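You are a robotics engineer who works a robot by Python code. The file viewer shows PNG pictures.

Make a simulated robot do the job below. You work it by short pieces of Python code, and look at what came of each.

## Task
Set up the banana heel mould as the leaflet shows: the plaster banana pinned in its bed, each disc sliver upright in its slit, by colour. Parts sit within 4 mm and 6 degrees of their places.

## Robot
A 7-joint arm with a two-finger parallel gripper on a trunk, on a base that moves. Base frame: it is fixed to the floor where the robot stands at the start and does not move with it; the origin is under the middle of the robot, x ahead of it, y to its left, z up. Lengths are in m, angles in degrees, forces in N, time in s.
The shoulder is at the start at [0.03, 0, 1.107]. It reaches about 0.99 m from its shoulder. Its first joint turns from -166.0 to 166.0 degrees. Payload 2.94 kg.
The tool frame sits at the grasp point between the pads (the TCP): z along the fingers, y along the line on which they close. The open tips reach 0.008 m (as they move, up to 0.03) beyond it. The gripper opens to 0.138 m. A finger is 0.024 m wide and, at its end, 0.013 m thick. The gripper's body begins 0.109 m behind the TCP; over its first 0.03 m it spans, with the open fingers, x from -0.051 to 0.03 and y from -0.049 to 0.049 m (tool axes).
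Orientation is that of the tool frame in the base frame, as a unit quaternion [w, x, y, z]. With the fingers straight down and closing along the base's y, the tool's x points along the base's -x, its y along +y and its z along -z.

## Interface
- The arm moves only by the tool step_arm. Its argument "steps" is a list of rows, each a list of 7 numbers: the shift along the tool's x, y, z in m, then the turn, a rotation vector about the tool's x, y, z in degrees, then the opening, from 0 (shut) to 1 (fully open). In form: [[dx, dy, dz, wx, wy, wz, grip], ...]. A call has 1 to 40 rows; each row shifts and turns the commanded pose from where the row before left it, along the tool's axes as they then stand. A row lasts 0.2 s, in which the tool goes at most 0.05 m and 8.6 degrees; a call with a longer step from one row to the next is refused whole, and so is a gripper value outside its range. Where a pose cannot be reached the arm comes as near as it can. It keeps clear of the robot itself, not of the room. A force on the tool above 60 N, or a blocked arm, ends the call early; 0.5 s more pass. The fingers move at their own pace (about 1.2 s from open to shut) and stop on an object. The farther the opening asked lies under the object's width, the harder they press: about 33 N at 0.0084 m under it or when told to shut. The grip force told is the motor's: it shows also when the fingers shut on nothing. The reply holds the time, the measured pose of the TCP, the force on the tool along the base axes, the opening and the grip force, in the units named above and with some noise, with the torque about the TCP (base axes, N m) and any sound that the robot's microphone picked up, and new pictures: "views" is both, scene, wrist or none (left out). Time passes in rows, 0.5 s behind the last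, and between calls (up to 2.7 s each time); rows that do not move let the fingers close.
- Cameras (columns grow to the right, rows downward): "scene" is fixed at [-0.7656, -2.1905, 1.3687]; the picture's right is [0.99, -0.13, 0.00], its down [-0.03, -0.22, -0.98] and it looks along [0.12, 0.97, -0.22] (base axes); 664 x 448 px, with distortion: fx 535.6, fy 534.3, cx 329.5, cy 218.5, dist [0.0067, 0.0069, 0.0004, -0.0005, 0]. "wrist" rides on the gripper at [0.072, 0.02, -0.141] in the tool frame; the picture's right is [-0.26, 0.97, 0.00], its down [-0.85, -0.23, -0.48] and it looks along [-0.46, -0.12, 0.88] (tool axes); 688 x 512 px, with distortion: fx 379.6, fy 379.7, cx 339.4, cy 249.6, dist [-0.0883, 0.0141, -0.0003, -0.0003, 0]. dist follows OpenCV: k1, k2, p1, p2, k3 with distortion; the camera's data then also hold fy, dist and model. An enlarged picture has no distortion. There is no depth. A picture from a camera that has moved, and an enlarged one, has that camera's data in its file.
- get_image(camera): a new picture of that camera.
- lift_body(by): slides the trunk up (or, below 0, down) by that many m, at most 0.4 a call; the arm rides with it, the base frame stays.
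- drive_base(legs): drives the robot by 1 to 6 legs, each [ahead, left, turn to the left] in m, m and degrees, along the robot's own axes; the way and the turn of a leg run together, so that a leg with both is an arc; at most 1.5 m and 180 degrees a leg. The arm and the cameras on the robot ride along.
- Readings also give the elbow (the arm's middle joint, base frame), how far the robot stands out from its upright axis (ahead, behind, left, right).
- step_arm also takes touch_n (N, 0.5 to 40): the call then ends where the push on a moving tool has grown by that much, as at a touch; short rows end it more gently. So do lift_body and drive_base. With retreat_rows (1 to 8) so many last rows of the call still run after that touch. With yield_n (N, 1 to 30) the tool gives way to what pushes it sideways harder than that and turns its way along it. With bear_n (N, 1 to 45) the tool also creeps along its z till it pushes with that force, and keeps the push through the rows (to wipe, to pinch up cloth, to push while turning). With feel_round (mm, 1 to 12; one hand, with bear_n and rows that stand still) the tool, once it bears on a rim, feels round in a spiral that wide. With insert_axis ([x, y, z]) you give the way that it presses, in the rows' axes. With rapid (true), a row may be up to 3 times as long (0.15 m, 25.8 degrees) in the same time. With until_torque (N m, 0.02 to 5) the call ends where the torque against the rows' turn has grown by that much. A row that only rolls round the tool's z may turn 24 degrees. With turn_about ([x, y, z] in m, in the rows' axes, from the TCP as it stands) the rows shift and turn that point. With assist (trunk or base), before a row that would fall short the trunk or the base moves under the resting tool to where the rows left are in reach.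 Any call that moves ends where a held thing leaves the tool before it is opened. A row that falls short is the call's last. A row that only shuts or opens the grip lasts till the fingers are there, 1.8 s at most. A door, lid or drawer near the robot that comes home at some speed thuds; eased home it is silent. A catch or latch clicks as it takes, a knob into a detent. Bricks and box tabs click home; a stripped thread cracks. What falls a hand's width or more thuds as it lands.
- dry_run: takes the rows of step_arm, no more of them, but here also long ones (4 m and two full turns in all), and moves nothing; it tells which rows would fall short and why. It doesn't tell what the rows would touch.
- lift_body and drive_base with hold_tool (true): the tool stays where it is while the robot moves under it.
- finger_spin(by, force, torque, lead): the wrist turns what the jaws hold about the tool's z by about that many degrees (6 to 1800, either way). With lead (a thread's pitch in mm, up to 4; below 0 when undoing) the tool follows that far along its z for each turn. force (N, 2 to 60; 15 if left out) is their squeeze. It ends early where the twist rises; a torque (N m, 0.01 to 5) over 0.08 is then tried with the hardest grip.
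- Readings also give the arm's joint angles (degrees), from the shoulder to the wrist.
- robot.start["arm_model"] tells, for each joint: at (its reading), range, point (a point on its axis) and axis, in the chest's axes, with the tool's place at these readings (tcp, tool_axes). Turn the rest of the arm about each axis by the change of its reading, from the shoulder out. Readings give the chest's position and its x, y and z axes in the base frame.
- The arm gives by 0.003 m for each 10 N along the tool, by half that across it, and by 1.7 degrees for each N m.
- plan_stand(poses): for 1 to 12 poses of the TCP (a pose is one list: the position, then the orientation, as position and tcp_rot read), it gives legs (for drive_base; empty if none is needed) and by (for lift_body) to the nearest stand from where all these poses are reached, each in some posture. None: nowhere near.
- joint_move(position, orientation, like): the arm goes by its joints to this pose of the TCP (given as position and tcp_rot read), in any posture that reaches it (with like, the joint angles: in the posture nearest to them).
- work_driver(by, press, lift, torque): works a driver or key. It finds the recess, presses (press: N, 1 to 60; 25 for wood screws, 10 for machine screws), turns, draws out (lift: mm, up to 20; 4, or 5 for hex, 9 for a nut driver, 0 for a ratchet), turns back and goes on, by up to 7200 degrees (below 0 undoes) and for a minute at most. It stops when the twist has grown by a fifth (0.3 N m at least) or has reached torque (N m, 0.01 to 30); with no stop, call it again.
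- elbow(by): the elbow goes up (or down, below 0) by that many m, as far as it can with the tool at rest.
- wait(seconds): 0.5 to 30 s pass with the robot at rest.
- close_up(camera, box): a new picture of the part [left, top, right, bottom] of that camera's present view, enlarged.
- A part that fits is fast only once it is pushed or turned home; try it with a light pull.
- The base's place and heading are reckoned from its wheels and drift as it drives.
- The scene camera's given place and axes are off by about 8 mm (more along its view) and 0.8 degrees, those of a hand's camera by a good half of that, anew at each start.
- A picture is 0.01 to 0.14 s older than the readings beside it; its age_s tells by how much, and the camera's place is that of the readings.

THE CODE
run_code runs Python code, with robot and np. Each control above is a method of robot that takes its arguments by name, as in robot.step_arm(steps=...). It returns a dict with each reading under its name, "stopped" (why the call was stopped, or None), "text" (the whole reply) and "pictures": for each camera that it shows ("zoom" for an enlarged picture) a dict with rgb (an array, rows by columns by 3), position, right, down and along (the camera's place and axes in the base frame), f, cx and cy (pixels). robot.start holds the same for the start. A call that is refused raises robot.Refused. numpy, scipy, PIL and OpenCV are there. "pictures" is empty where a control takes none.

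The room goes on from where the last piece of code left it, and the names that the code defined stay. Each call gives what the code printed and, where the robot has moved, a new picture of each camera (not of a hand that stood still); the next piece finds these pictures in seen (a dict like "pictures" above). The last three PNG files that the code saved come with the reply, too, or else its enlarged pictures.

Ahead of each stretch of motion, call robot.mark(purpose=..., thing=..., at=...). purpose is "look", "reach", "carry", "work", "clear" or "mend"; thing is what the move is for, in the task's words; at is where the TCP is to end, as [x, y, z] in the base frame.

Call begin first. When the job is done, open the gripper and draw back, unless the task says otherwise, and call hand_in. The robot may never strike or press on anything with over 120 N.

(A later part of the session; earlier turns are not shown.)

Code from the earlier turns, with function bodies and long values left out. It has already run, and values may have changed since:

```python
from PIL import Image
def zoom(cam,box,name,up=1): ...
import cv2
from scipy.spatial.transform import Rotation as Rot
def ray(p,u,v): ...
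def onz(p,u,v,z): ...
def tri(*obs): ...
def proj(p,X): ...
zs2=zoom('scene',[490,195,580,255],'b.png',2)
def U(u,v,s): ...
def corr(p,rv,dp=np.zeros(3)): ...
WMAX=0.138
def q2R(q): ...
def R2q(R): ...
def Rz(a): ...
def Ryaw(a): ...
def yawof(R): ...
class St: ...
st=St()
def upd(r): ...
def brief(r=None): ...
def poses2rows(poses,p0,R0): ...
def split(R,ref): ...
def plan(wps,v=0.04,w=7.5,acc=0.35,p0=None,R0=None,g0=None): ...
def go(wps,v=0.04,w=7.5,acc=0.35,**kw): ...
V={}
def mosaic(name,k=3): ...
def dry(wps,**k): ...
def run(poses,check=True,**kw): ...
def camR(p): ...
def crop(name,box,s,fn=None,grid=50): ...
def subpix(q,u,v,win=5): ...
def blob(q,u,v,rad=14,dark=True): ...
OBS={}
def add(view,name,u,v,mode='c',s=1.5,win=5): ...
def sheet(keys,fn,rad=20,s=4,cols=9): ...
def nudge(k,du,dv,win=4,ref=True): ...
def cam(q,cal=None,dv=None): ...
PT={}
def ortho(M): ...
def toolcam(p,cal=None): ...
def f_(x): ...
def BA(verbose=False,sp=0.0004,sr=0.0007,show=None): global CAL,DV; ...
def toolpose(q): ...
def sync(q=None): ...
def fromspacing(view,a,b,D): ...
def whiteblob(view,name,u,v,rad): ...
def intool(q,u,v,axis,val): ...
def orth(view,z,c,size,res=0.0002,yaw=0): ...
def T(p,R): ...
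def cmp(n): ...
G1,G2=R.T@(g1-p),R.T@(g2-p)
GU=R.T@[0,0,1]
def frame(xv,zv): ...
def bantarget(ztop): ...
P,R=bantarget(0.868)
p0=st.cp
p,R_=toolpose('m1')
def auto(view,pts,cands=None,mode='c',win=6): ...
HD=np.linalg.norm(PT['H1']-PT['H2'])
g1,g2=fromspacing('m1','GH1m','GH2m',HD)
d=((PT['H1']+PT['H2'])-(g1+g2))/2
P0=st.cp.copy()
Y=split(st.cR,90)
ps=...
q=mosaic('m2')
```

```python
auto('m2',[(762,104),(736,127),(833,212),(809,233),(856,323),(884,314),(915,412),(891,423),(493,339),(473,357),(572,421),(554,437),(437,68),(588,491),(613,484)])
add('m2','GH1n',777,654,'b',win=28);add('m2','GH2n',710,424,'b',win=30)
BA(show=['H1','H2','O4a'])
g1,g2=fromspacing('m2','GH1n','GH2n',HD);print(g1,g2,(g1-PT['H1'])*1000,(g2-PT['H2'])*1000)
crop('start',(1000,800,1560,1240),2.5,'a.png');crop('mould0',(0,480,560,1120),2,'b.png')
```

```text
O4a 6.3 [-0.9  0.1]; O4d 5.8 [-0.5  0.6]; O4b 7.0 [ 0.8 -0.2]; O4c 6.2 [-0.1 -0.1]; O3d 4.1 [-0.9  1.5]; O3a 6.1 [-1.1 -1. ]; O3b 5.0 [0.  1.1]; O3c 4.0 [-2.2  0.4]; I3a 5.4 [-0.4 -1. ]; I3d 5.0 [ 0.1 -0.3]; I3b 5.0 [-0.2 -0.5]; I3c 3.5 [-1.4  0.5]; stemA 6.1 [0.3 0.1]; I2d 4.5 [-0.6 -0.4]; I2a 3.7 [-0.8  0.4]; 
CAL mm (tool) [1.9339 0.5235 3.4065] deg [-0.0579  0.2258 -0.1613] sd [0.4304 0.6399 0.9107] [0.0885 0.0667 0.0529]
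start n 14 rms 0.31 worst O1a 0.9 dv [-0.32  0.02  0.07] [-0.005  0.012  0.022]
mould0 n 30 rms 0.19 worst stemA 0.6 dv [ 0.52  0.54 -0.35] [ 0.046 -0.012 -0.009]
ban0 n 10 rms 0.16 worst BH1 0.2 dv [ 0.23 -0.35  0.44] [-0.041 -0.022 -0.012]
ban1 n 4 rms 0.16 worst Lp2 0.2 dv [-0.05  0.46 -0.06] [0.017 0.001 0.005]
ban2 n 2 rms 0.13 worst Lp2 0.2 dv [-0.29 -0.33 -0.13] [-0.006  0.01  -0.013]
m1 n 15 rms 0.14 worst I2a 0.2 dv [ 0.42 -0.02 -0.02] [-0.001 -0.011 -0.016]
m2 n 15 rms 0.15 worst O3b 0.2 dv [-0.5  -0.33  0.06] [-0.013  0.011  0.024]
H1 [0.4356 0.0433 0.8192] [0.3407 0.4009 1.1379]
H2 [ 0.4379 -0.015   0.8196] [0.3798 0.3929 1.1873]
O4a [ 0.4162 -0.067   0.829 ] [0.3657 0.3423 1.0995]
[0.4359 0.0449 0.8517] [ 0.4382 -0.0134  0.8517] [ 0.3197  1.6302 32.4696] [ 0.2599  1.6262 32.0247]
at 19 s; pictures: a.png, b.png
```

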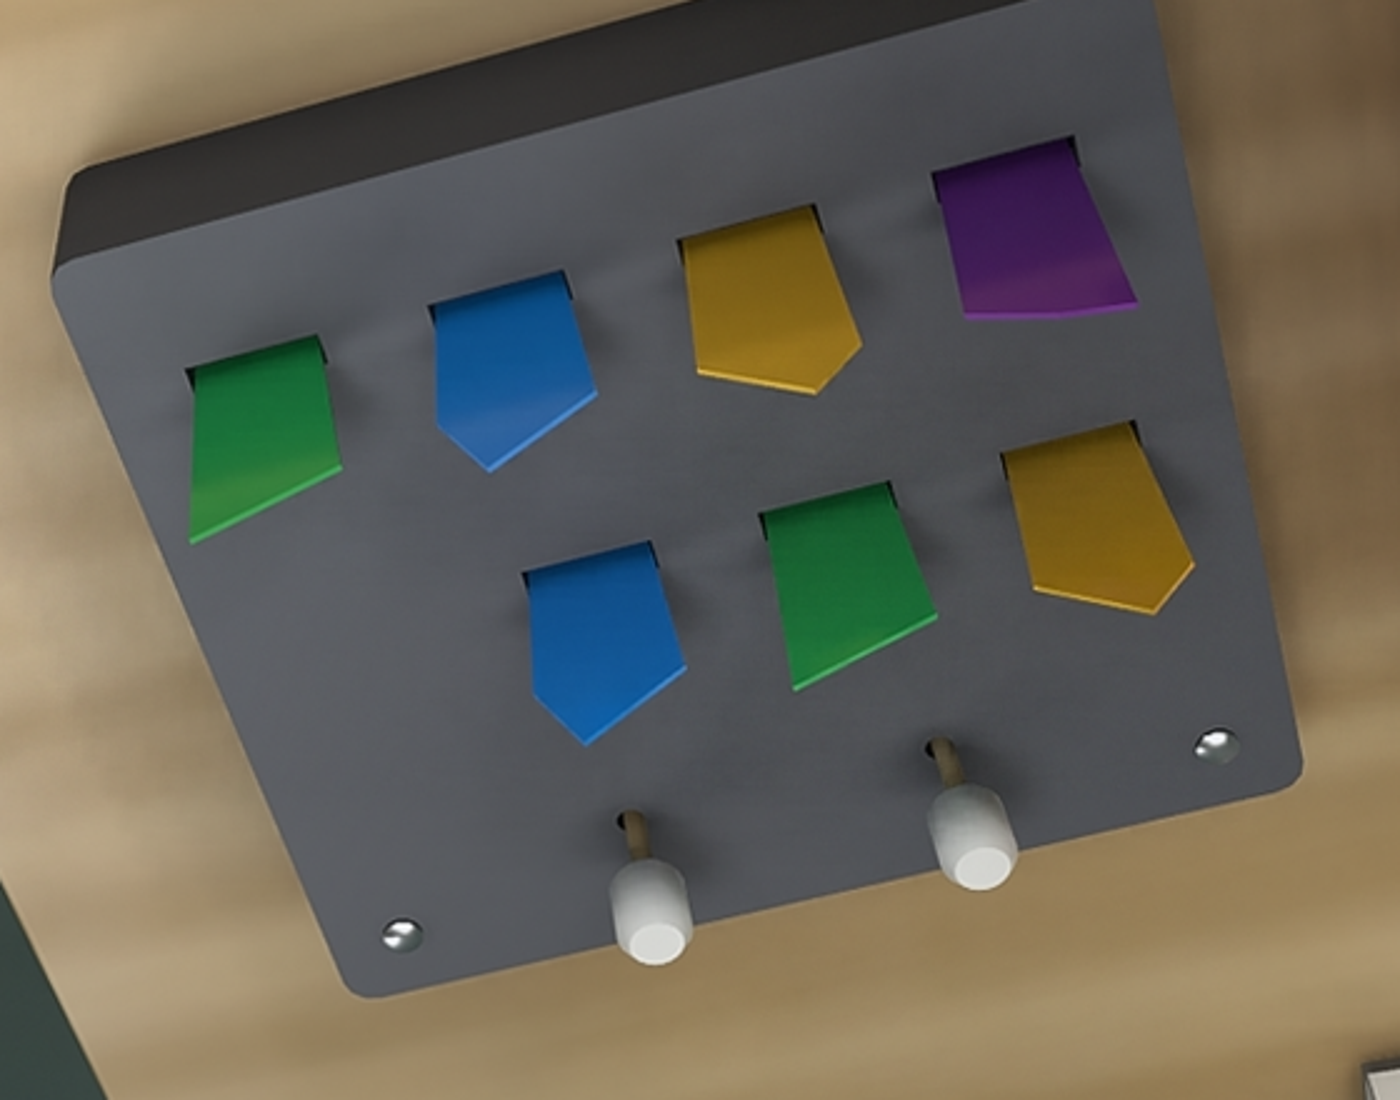

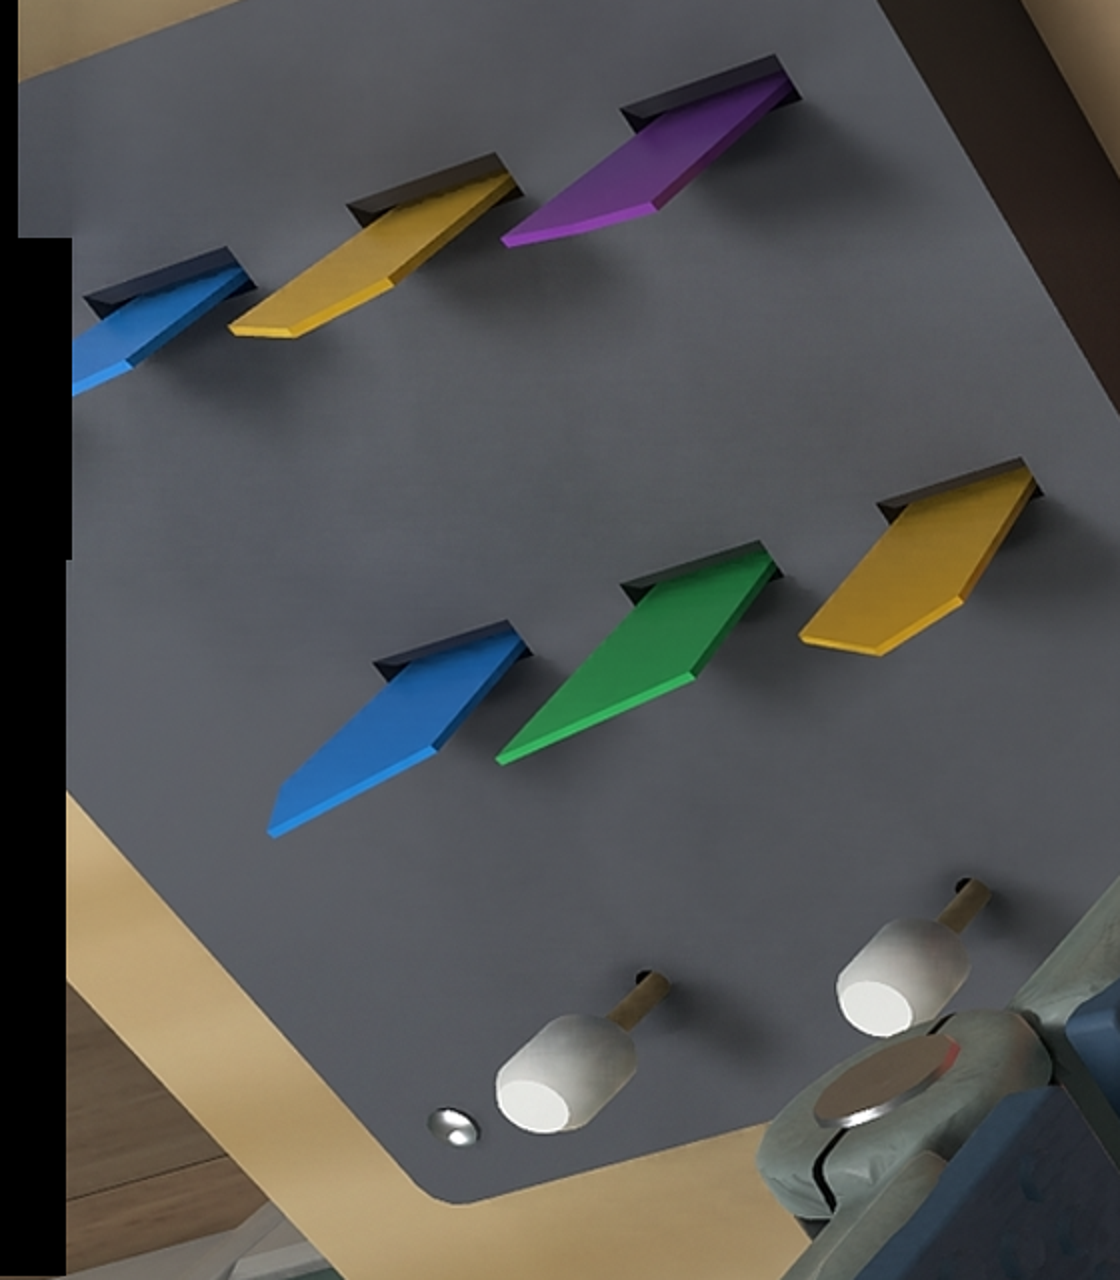

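```python
def track(va,vb,name,u,v,guess,rad=30,srch=25,s=1.5):
    """patch match of a feature from view va (2x coords) into vb"""
    add(va,name,u,v,win=6);add(vb,name,*guess,win=6)
def rel(d,rv=(0,0,0),n=1,still=0,g=None,**kw):
    P0,R0=st.cp.copy(),st.cR.copy();g=st.g if g is None else g/WMAX
    ps=[(P0+np.array(d)*(i+1)/n,Rot.from_rotvec(np.radians(rv)*(i+1)/n).as_matrix()@R0,g) for i in range(n)]
    return run(ps+[ps[-1]]*still,**kw)
# is it the mould that moved, or the camera's told place? compare the scene camera's views of the mould
a=cv2.cvtColor(zs2['rgb'],cv2.COLOR_RGB2GRAY).astype(np.float32);b=cv2.cvtColor(robot.close_up(camera='scene',box=[490,195,580,255])['pictures']['zoom']['rgb'],cv2.COLOR_RGB2GRAY).astype(np.float32)
def mouldshift():
    a=zs2['rgb'][...,1].astype(np.float32);b=robot.close_up(camera='scene',box=[490,195,580,255])['pictures']['zoom']['rgb'][...,1].astype(np.float32)
    sl_=np.s_[120:250,50:150];Wm=np.eye(2,3,dtype=np.float32)
    c,Wm=cv2.findTransformECC(a[sl_].copy(),b[sl_].copy(),Wm,cv2.MOTION_TRANSLATION);print('mould shift px (0.65 mm each)',Wm[:,2],c)
mouldshift()
robot.mark(purpose='carry',thing='plaster banana',at=[0.4357,0.0134,0.861])
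r=rel([-0.0003,-0.0016,0],still=2)
q=mosaic('m3')
def again(view,src,skip=(),win=6,names=None):
    """find the known corner points in a new view"""
    names=names or [k[1] for k in OBS if k[0]==src and k[1] in PT and k[1] not in skip]
    cq=cam(view);cs=cam(src);out=[]
    for n in names:
        X=PT[n];sq=X+np.array([[1,1,0],[1,-1,0],[-1,-1,0],[-1,1,0]])*0.003
        Hh=cv2.getPerspectiveTransform(np.float32(proj(cs,sq)),np.float32(proj(cq,sq)))
        u,v=np.round(proj(cq,X)[0]).astype(int);r1,r2=14,32
        if not(r2<u<cq['rgb'].shape[1]-r2-1 and r2<v<cq['rgb'].shape[0]-r2-1): continue
        tp=cv2.warpPerspective(cs['rgb'],np.array([[1,0,r1-u],[0,1,r1-v],[0,0,1.]])@Hh,(2*r1+1,2*r1+1),flags=cv2.INTER_CUBIC)
        mm=cv2.matchTemplate(cq['rgb'][v-r2:v+r2+1,u-r2:u+r2+1,0],tp[...,0],cv2.TM_CCOEFF_NORMED);_,sc,_,loc=cv2.minMaxLoc(mm)
        off=np.array(loc)-(r2-r1);out.append((n,sc,off,proj(cq,X)[0]+off))
    good=[o for o in out if o[1]>0.75];med=np.median([o[2] for o in good],0);k=0
    for n,sc,off,uv in good:
        if np.linalg.norm(off-med)<5:
            c=subpix(V[view],*uv,win)
            if np.linalg.norm(c-uv)<3 and np.linalg.norm(c-uv)>1e-3: OBS[(view,n)]=c;k+=1
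    print(view,'found',k,'of',len(names),'median offset',med)
again('m3','m2')
add('m3','GH1o',777,654,'b',win=28);add('m3','GH2o',710,424,'b',win=30)
BA(sp=0.0006)
g1,g2=fromspacing('m3','GH1o','GH2o',HD);print(g1,g2,(g1-PT['H1'])*1000,(g2-PT['H2'])*1000)
```

```text
mould shift px (0.65 mm each) [-0.0029 -0.1132] 0.9973903458518077
t 19.4 pos [0.4339, 0.0125, 0.8613] yaw 93.16 z [-0.0097 -0.0073 -0.9999] F [0.1, -0.1, -2.2] T [0.04, 0.01, 0.0] w 0.035 gf 19.6 stop None
   q [37.0, 36.0, 46.9, 121.3, -41.7, 40.8, -55.1] chest [0.0013, -0.001, 1.1068]
   rows 3 err mm [-1.8 -0.9  0.6] ['mean force: [-0.08, 0.15, -1.19]', "joints allow a turn about the tool's z of: [320.0, -140.0]"]
mosaic m3 pose spread [0. 0. 0.] 2.220446049250313e-16 
m3 found 14 of 15 median offset [ 6. -1.]
CAL mm (tool) [1.7882 0.3187 3.4166] deg [-0.0019  0.2287 -0.1634] sd [0.5173 0.6788 0.9188] [0.0981 0.0788 0.0648]
start n 14 rms 0.29 worst O1a 0.9 dv [-0.39  0.03  0.16] [-0.007  0.003  0.018]
mould0 n 30 rms 0.18 worst stemA 0.5 dv [ 0.57  0.76 -0.47] [ 0.033 -0.004 -0.015]
ban0 n 10 rms 0.13 worst O2c 0.2 dv [ 0.29 -0.43  0.6 ] [-0.025 -0.013 -0.006]
ban1 n 4 rms 0.13 worst Lp2 0.2 dv [-0.06  0.46 -0.1 ] [0.008 0.001 0.002]
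ban2 n 2 rms 0.10 worst Lp2 0.1 dv [-0.35 -0.34 -0.14] [-0.003  0.005 -0.006]
m1 n 15 rms 0.14 worst I3a 0.2 dv [ 0.18  0.01 -0.18] [ 0.     0.002 -0.018]
m2 n 15 rms 0.16 worst I2d 0.3 dv [-0.8  -0.33 -0.12] [-0.007  0.008  0.019]
m3 n 14 rms 0.14 worst I2a 0.3 dv [ 0.56 -0.16  0.25] [-0.003 -0.01   0.008]
[0.4352 0.0424 0.8514] [ 0.4374 -0.0159  0.8514] [-0.2878 -0.9237 32.4626] [-0.3695 -0.9089 32.0818]
at 19 s; pictures: scene, wrist, 217_zoom.png, 218_zoom.png, 219_zoom.png
```

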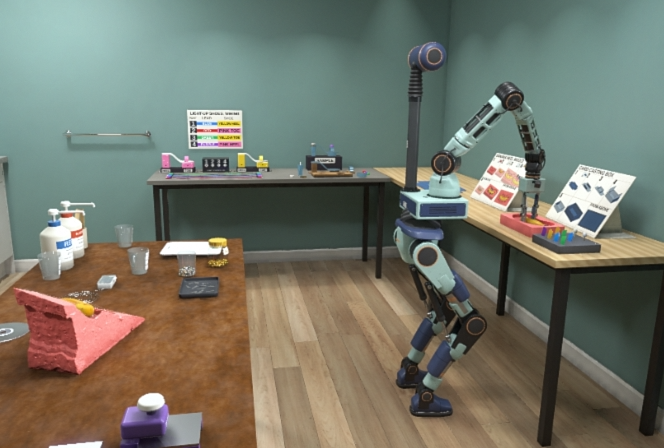

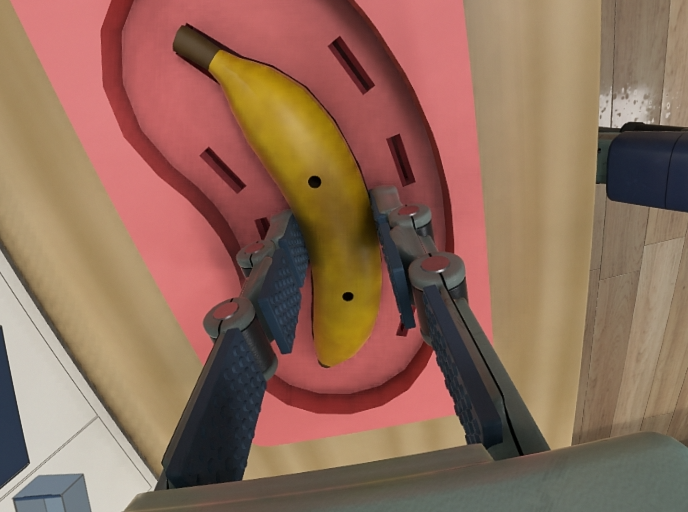

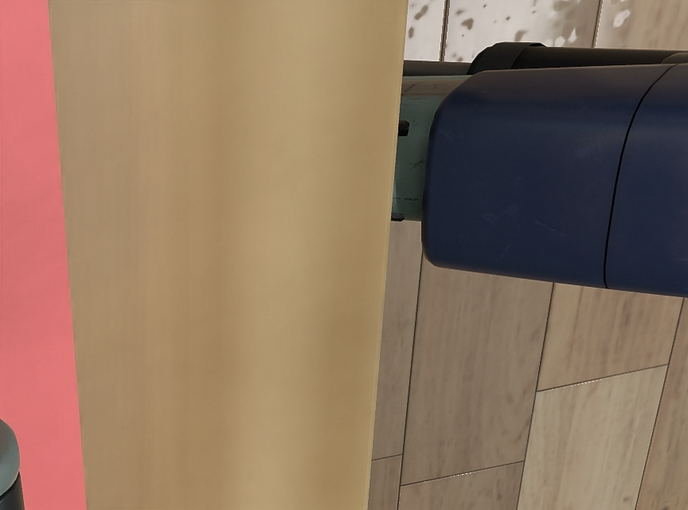

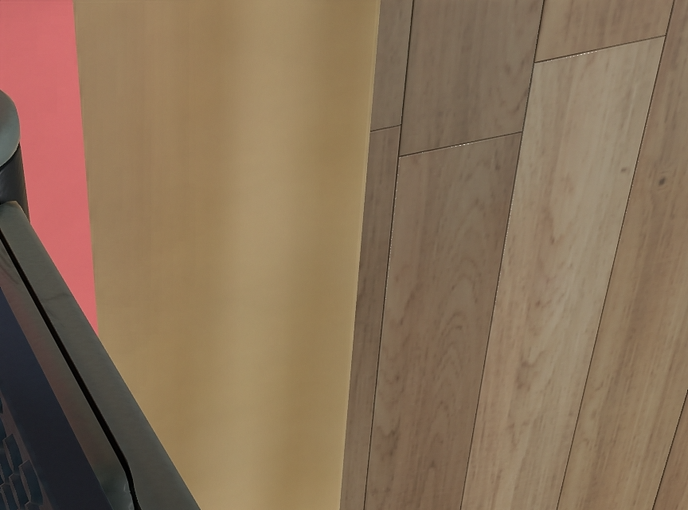

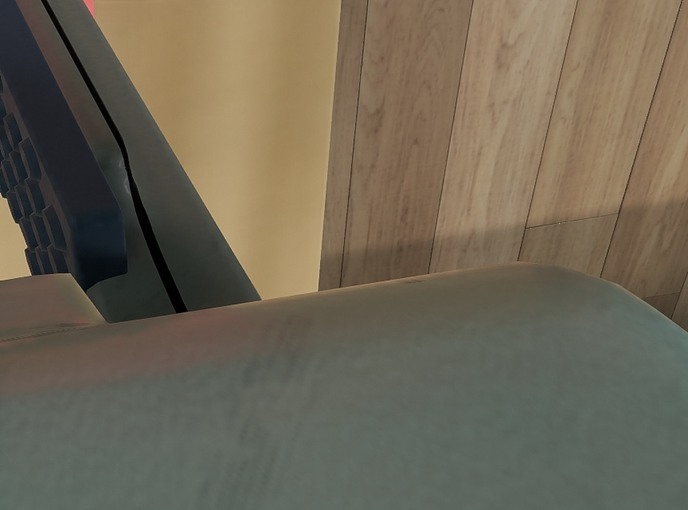

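```python
def addc(view,name,u,v,org,s,mode='c',win=5):
    u,v=U(u,v,s);u+=org[0];v+=org[1]
    OBS[(view,name)]=subpix(V[view],u,v,win) if mode=='c' else np.array([u,v])
def disc(view,name,u,v,rad=45,tol=12):
    q=V[view];g=cv2.GaussianBlur(q['rgb'].astype(np.float32).mean(2),(0,0),0.7);x0,y0=int(u)-rad,int(v)-rad;P=g[y0:y0+2*rad+1,x0:x0+2*rad+1]
    n,lab=cv2.connectedComponents((P>P[rad-2:rad+3,rad-2:rad+3].mean()-tol).astype(np.uint8),connectivity=4);yy,xx=np.nonzero(lab==lab[rad,rad]);OBS[(view,name)]=np.array([x0+xx.mean(),y0+yy.mean()]);print(name,OBS[(view,name)]-[u,v],len(xx))
so,mo=(1000,800),(0,480)
disc('start','pin1',1000+982/2.5,800+868/2.5);disc('start','pin2',1000+657/2.5,800+943/2.5)
disc('mould0','pin1',876/2,480+1007/2);disc('mould0','pin2',535/2,480+1105/2)
rk={'P':[((931,173),(620,110)),((1075,135),(775,54))],'Y1':[((676,240),(346,206)),((816,203),(496,152))],'B1':[((428,305),(83,298)),((565,270),(227,246))],
    'Y2':[((999,453),(876,505)),((1135,419),(1021,457))],'G2':[((757,514),(620,586)),((891,480),(760,540))],'B2':[((521,573),(373,663)),((652,541),(508,620))]}
for k,c in rk.items():
    for n,(a,b) in zip('ab',c): addc('start','R_'+k+n,*a,so,2.5,'m');addc('mould0','R_'+k+n,*b,mo,2)
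addc('start','R_G1a',185,369,so,2.5,'m');addc('start','R_G1b',319,335,so,2.5,'m')
tops={'Pm':((965,317),(505,243)),'Pp':((1137,304),(655,207)),'Y1m':((698,373),(231,330)),'Y1t':((816,392),(292,333)),'Y1p':((861,345),(390,283)),'B1p':((596,392),(129,365)),
 'Y2m':((1034,588),(802,639)),'Y2t':((1155,612),(881,652)),'Y2p':((1193,566),(961,601)),'G2m':((795,688),(499,761)),'G2p':((937,616),(693,676)),'B2t':((586,743),(270,834)),'B2p':((686,667),(435,749))}
for k,(a,b) in tops.items(): addc('start','S_'+k,*a,so,2.5,'m');addc('mould0','S_'+k,*b,mo,2,'m')
addc('start','R_h1',938,749,so,2.5,'m');addc('start','R_h2',630,821,so,2.5,'m');addc('mould0','R_h1',971,891,mo,2,'m');addc('mould0','R_h2',652,983,mo,2,'m')
BA(sp=0.0006,show=[k[1] for k in OBS if k[1][:2] in('R_','S_','pi')])
sheet([k for k in OBS if k[1][:2] in('R_','S_','pi')],'a.png')
```

```text
pin1 [-0.3714 -0.559 ] 273
pin2 [-0.7216 -0.506 ] 268
pin1 [-0.5627  0.1838] 702
pin2 [-1.5074 -0.1235] 672
CAL mm (tool) [1.6999 0.2665 3.4166] deg [ 0.0165  0.2385 -0.1578] sd [0.4896 0.6497 0.9126] [0.0825 0.0729 0.0637]
start n 43 rms 0.28 worst O1a 0.9 dv [-0.38  0.02  0.18] [-0.013  0.005  0.022]
mould0 n 59 rms 0.17 worst O1a 0.5 dv [ 0.55  0.75 -0.46] [ 0.04  -0.005 -0.018]
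ban0 n 10 rms 0.13 worst O2c 0.2 dv [ 0.3  -0.47  0.63] [-0.027 -0.013 -0.006]
ban1 n 4 rms 0.13 worst Lp2 0.2 dv [-0.06  0.47 -0.1 ] [0.008 0.001 0.002]
ban2 n 2 rms 0.11 worst Lp2 0.1 dv [-0.34 -0.32 -0.13] [-0.003  0.005 -0.006]
m1 n 15 rms 0.14 worst I3a 0.2 dv [ 0.18  0.02 -0.2 ] [ 0.     0.002 -0.018]
m2 n 15 rms 0.16 worst I2d 0.3 dv [-0.8  -0.32 -0.14] [-0.007  0.008  0.019]
m3 n 14 rms 0.14 worst I2a 0.3 dv [ 0.56 -0.15  0.23] [-0.003 -0.01   0.008]
R_B1a [ 0.3806 -0.3124  0.8308] [0.6907 0.6358 1.1889]
R_B1b [ 0.3794 -0.2881  0.8308] [0.6633 0.6043 1.1879]
R_B2a [ 0.4404 -0.3102  0.8308] [0.7316 0.6419 1.189 ]
R_B2b [ 0.4394 -0.2858  0.8308] [0.7051 0.6095 1.1883]
R_G2a [ 0.4386 -0.2662  0.8308] [0.6843 0.5846 1.1877]
R_G2b [ 0.4375 -0.2418  0.8308] [0.659  0.5552 1.187 ]
R_Pa [ 0.3769 -0.2244  0.8308] [0.5944 0.5292 1.1858]
R_Pb [ 0.3759 -0.2001  0.8308] [0.5691 0.5038 1.185 ]
R_Y1a [ 0.3787 -0.2684  0.8308] [0.6416 0.5799 1.1872]
R_Y1b [ 0.3776 -0.2442  0.8308] [0.6153 0.5513 1.1864]
R_Y2a [ 0.4368 -0.2222  0.8308] [0.6391 0.5328 1.1865]
R_Y2b [ 0.4358 -0.1979  0.8308] [0.6151 0.507  1.1859]
R_h1 [ 0.5009 -0.2438  0.8308] [0.7364 0.5763 1.1876]
R_h2 [ 0.5034 -0.3037  0.8308] [0.7958 0.6543 1.1891]
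S_B1p [ 0.3884 -0.2867  0.8559] [0.6574 0.634  1.211 ]
S_B2p [ 0.4484 -0.284   0.8561] [0.7044 0.6356 1.2238]
S_B2t [ 0.4509 -0.3033  0.8672] [0.7225 0.6608 1.2203]
S_G2m [ 0.4493 -0.2664  0.866 ] [0.6802 0.6071 1.2069]
S_G2p [ 0.447  -0.2401  0.858 ] [0.6538 0.5734 1.206 ]
S_Pm [ 0.3867 -0.226   0.8599] [0.5876 0.5492 1.1841]
S_Pp [ 0.3869 -0.2     0.8665] [0.5573 0.5154 1.1701]
S_Y1m [ 0.3878 -0.2695  0.8572] [0.6371 0.6087 1.2025]
S_Y1p [ 0.3874 -0.243   0.8601] [0.6063 0.5713 1.1897]
S_Y1t [ 0.3891 -0.2518  0.8678] [0.6134 0.5809 1.1853]
S_Y2m [ 0.4461 -0.2231  0.8571] [0.6355 0.5515 1.2018]
S_Y2p [ 0.4458 -0.1967  0.8601] [0.6064 0.5184 1.1917]
S_Y2t [ 0.4475 -0.2053  0.8677] [0.6126 0.5265 1.1863]
pin1 [ 0.5013 -0.2419  0.8626] [0.7192 0.5882 1.2209]
pin2 [ 0.5039 -0.3019  0.8627] [0.7862 0.6736 1.2422]
at 19 s; pictures: a.png
```

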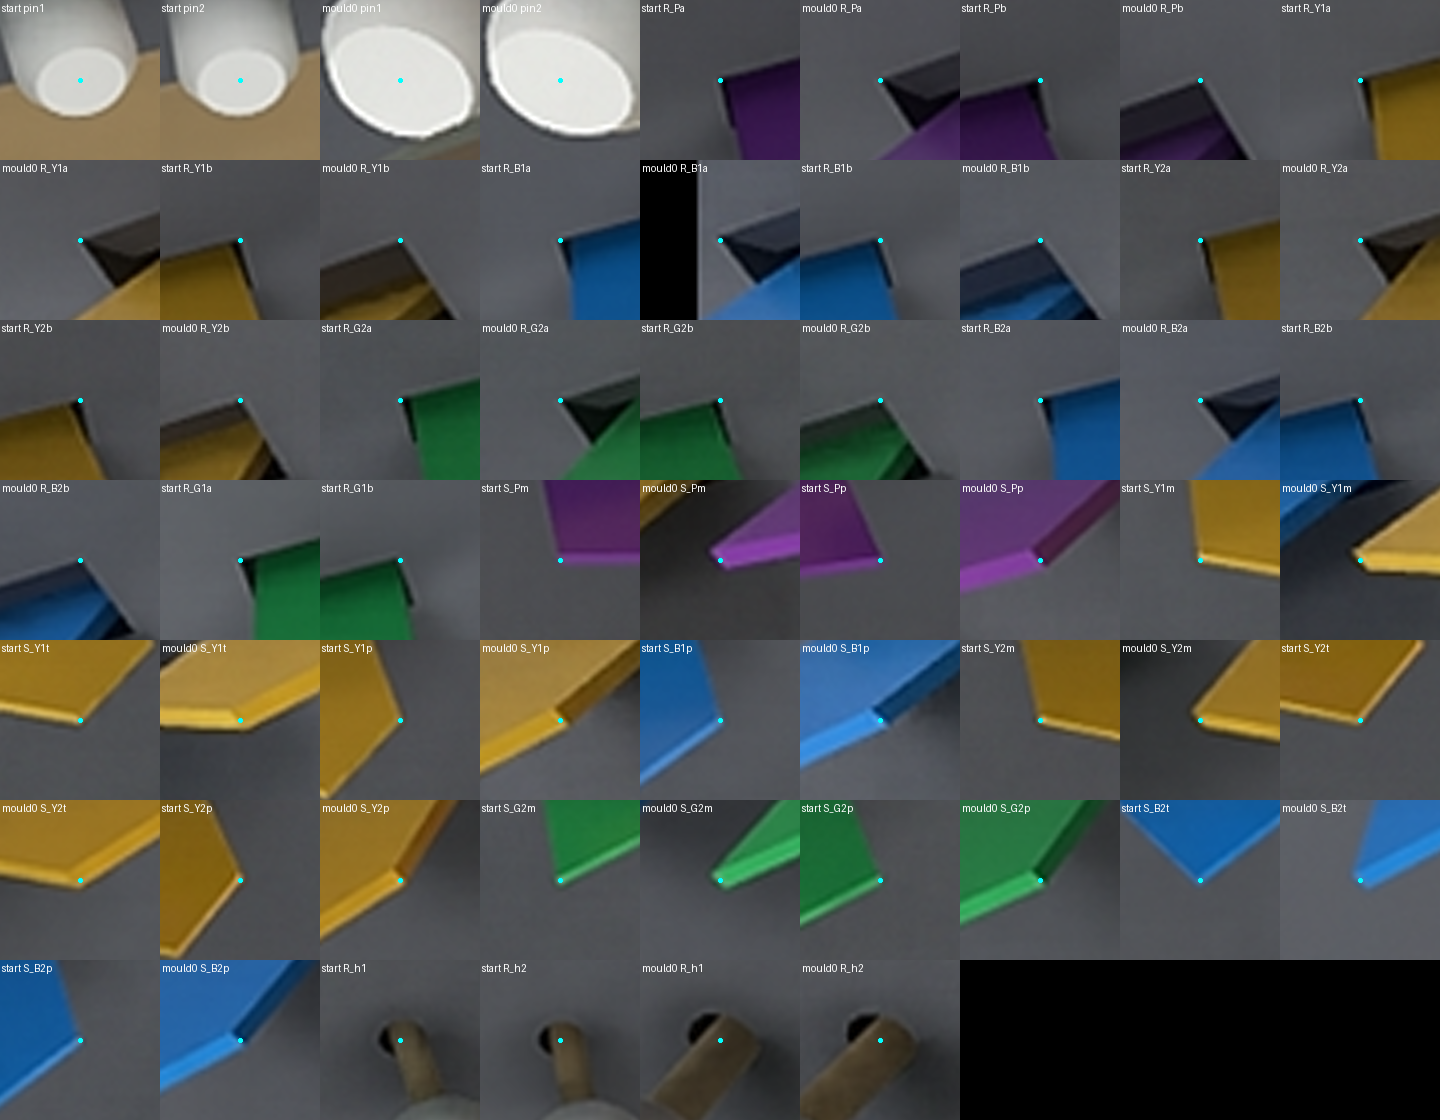

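```python
sync('m3')
robot.mark(purpose='clear',thing='plaster banana',at=[0.435,0.013,0.91])
P0=st.cp+[0.0002,0.0005,-0.0004]
ps=[(P0,st.cR,st.g),(P0,st.cR,st.g),(P0,st.cR,0.046/WMAX)]
ps+=plan([(P0+[0,0,0.045],92.5,0.046)],v=0.025,acc=0.5,p0=P0,g0=0.046/WMAX)
r=run(ps)
q=mosaic('m4');Image.fromarray(q['rgb']).resize((1520,1120),Image.LANCZOS).save('a.png')
for k in list(OBS):
    if k[0]=='mould0' and k[1] not in PT: PT[k[1]]=onz(cam('mould0'),*OBS[k],PT['O1a'][2])
FLO=[n for n in PT if (n[0] in 'OI' and n[1].isdigit())]
again('m4','mould0',names=FLO)
for n,h in (('N1','H1'),('N2','H2')):
    OBS[('m4',n)]=blob(V['m4'],*proj(cam('m4'),PT[h]+[0,0,0.032])[0],rad=26)
BA(sp=0.0006)
g1,g2=fromspacing('m4','N1','N2',HD);print(g1,g2,(g1-PT['H1'])*1000,(g2-PT['H2'])*1000)
```

```text
sync: pose [0.4338 0.0124 0.8622] yaw 93.15 z [-0.0065 -0.0061 -1.    ] off cmd mm [-1.89 -1.03  1.5 ] off reading [-0.09 -0.13  0.9 ]
t 21.3 pos [0.434, 0.0112, 0.9035] yaw 92.59 z [ 0.0028  0.0001 -1.    ] F [-0.6, 0.2, -0.3] T [-0.01, -0.01, 0.02] w 0.046 gf 0.0 stop None
   q [42.1, 30.7, 52.4, 121.2, -35.4, 44.4, -59.8] chest [0.0014, -0.001, 1.1068]
   rows 6 err mm [-0.013  -1.6732 -3.3013] ["joints allow a turn about the tool's z of: [320.0, -140.0]"]
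mosaic m4 pose spread [0. 0. 0.] 2.220446049250313e-16 
m4 found 17 of 28 median offset [-3.  3.]
CAL mm (tool) [1.3967 0.3314 3.4013] deg [ 0.0667  0.2377 -0.1574] sd [0.4797 0.626  0.9075] [0.0714 0.0718 0.0634]
start n 43 rms 0.28 worst O1a 0.9 dv [-0.32  0.04  0.4 ] [-0.008 -0.004  0.026]
mould0 n 59 rms 0.18 worst O1a 0.5 dv [ 0.54  0.78 -0.25] [ 0.044 -0.004 -0.024]
ban0 n 10 rms 0.13 worst O2c 0.2 dv [ 0.33 -0.59  0.77] [-0.036 -0.016 -0.006]
ban1 n 4 rms 0.13 worst Lp2 0.2 dv [-0.07  0.47 -0.1 ] [0.008 0.001 0.002]
ban2 n 2 rms 0.11 worst Lp2 0.1 dv [-0.33 -0.29 -0.12] [-0.003  0.005 -0.006]
m1 n 15 rms 0.14 worst O3c 0.2 dv [ 0.31  0.06 -0.14] [ 0.001 -0.001 -0.013]
m2 n 15 rms 0.16 worst O3b 0.3 dv [-0.67 -0.3  -0.08] [-0.006  0.006  0.024]
m3 n 14 rms 0.16 worst I2a 0.4 dv [ 0.69 -0.12  0.3 ] [-0.002 -0.012  0.014]
m4 n 17 rms 0.20 worst O1d 0.4 dv [-0.47 -0.03 -0.78] [-0.015  0.006 -0.016]
[0.435  0.0426 0.8513] [ 0.4373 -0.0158  0.8513] [-0.54   -0.9916 32.3656] [-0.5477 -0.9493 32.0593]
at 21 s; pictures: scene, wrist, a.png
```

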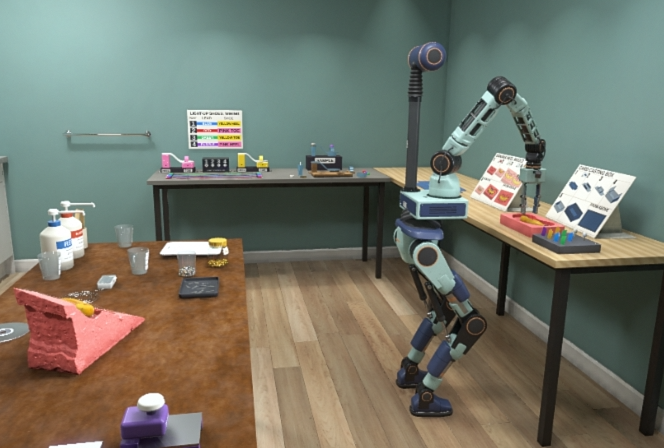

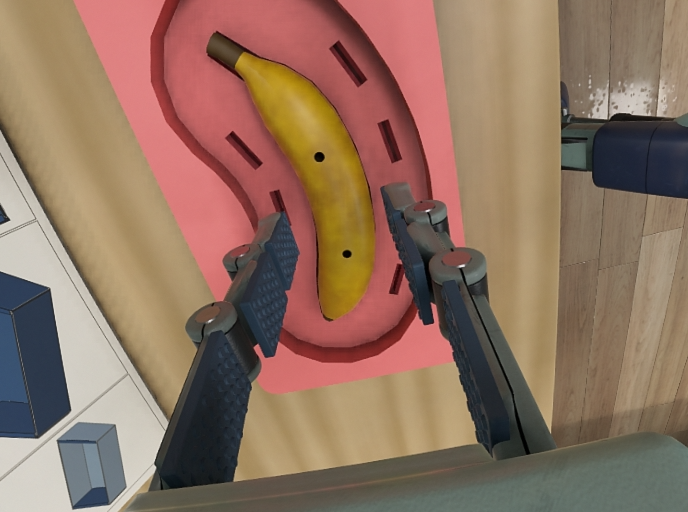

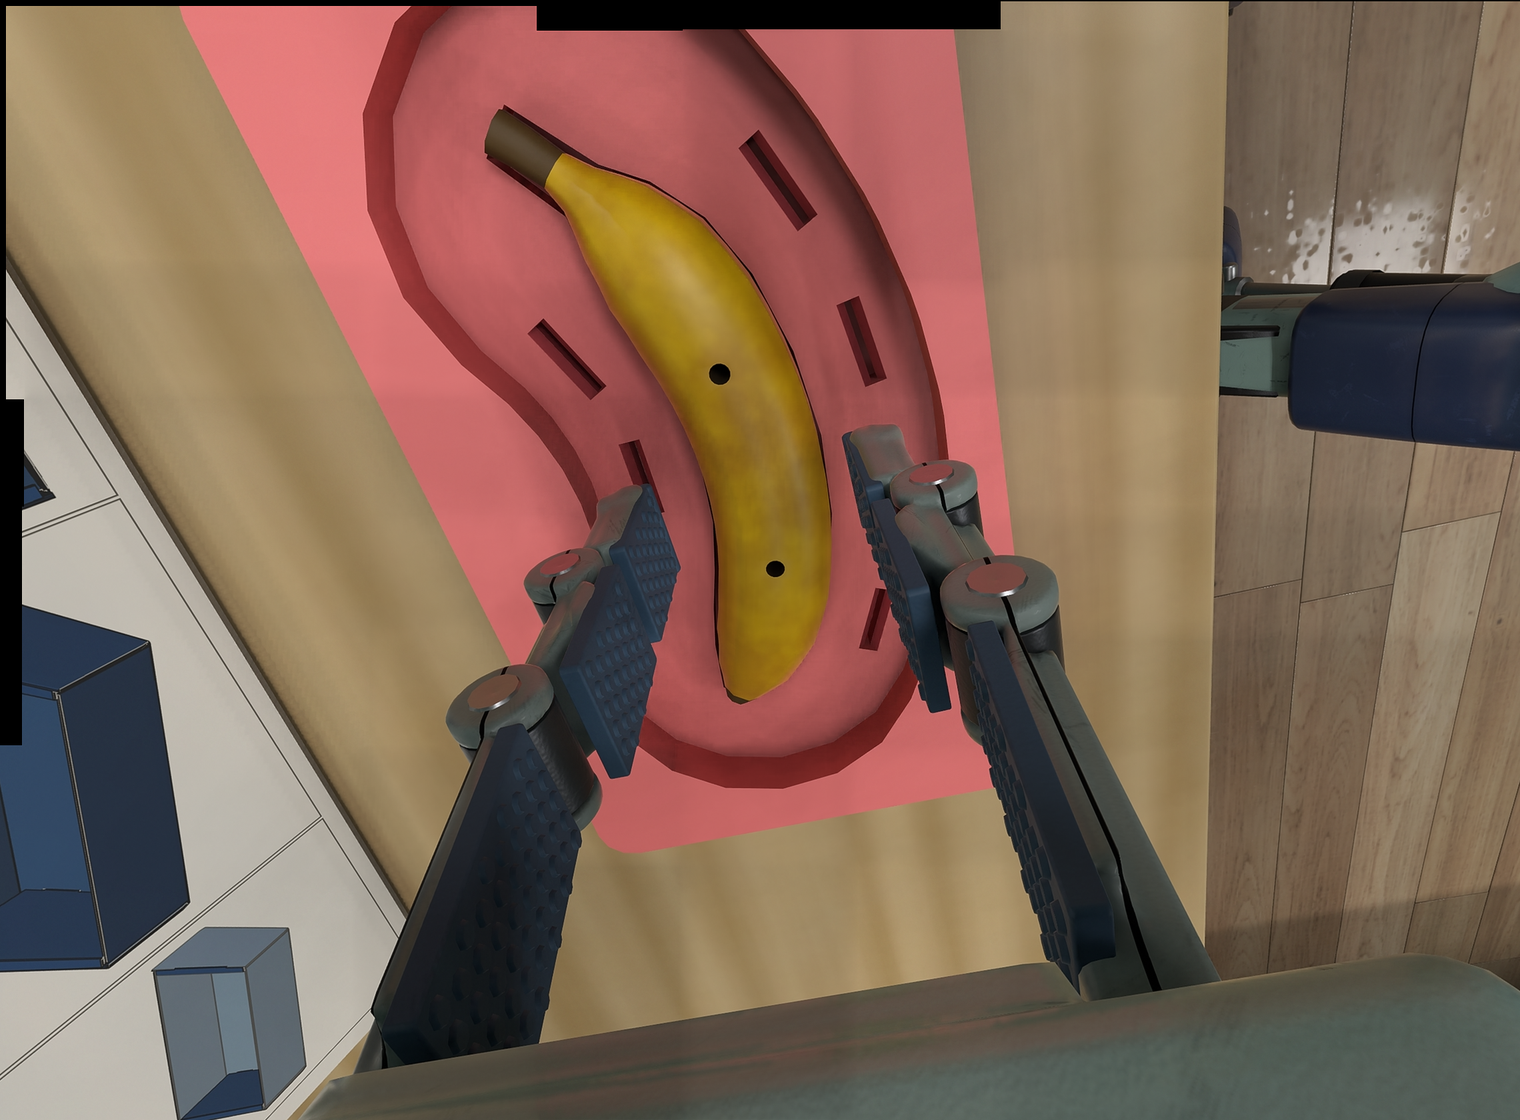

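```python
print(toolpose('m4')[0]-st.cp)
tl=np.radians([-2.5,0,0]);ax=Rot.from_rotvec(tl).apply([0,0,1])
G=PT['pin1']+ax*(0.0292-0.0145)
robot.mark(purpose='reach',thing='pin',at=list(map(float,G)))
ps=plan([([0.47,-0.13,0.925],(92.5,tl/2),0.04),(G+ax*0.024,(92.5,tl),0.032)])
r=run(ps+[ps[-1]])
q=mosaic('p1');Image.fromarray(q['rgb']).resize((1520,1120),Image.LANCZOS).save('a.png')
again('p1','mould0',names=FLO)
disc('p1','pin1',*proj(cam('p1'),PT['pin1'])[0],rad=70)
BA(sp=0.0006,show=['pin1']);print(toolpose('p1')[0]-st.cp)
u,v=proj(cam('p1'),PT['pin1'])[0].astype(int);crop('p1',(u-300,v-500,u+300,v+150),2,'b.png')
```

```text
[-0.0008 -0.0012 -0.0014]
t 23.5 pos [0.5009, -0.2388, 0.9011] yaw 92.59 z [ 0.0023 -0.0409 -0.9992] F [-0.5, 0.6, -0.5] T [-0.01, 0.03, -0.01] w 0.0321 gf 0.0 stop None
   q [57.6, 44.6, 45.5, 95.6, -39.9, 56.0, -89.8] chest [0.0013, -0.001, 1.1068]
   rows 10 err mm [-0.4031  1.1825 -0.3068] ["joints allow a turn about the tool's z of: [330.0, -100.0]"]
mosaic p1 pose spread [0. 0. 0.] 3.3306690738754696e-16 
p1 found 4 of 28 median offset [-3.  0.]
pin1 [ -7.4145 -17.1904] 3541
CAL mm (tool) [ 0.7365 -0.3193  3.259 ] deg [ 0.2025  0.3116 -0.15  ] sd [0.4535 0.6052 0.9044] [0.0633 0.0666 0.0592]
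start n 43 rms 0.40 worst pin1 1.6 dv [-0.65 -0.64  0.81] [-0.009 -0.012  0.006]
mould0 n 59 rms 0.20 worst pin1 0.7 dv [ 0.61  1.08 -0.04] [ 0.045 -0.017 -0.048]
ban0 n 10 rms 0.16 worst O2a 0.3 dv [ 0.43 -0.7   0.83] [-0.045 -0.019  0.001]
ban1 n 4 rms 0.15 worst Lp2 0.2 dv [-0.02  0.48 -0.11] [0.008 0.001 0.003]
ban2 n 2 rms 0.13 worst Lp2 0.2 dv [-0.19 -0.19  0.02] [-0.002  0.002 -0.004]
m1 n 15 rms 0.14 worst O3c 0.2 dv [ 0.36 -0.19 -0.17] [-0.002 -0.002 -0.016]
m2 n 15 rms 0.16 worst O3b 0.3 dv [-0.65 -0.57 -0.17] [-0.009  0.006  0.02 ]
m3 n 14 rms 0.17 worst I2a 0.4 dv [ 0.71 -0.4   0.22] [-0.006 -0.013  0.012]
m4 n 17 rms 0.17 worst O1d 0.4 dv [-0.38 -0.24 -0.71] [-0.013  0.007 -0.024]
p1 n 5 rms 0.68 worst I3a 1.0 dv [-0.2   1.36 -0.69] [-0.02   0.009  0.051]
pin1 [ 0.5021 -0.2428  0.861 ] [0.546  0.4799 1.1532]
[0.0007 0.0024 0.0005]
at 24 s; pictures: scene, wrist, a.png, b.png
```

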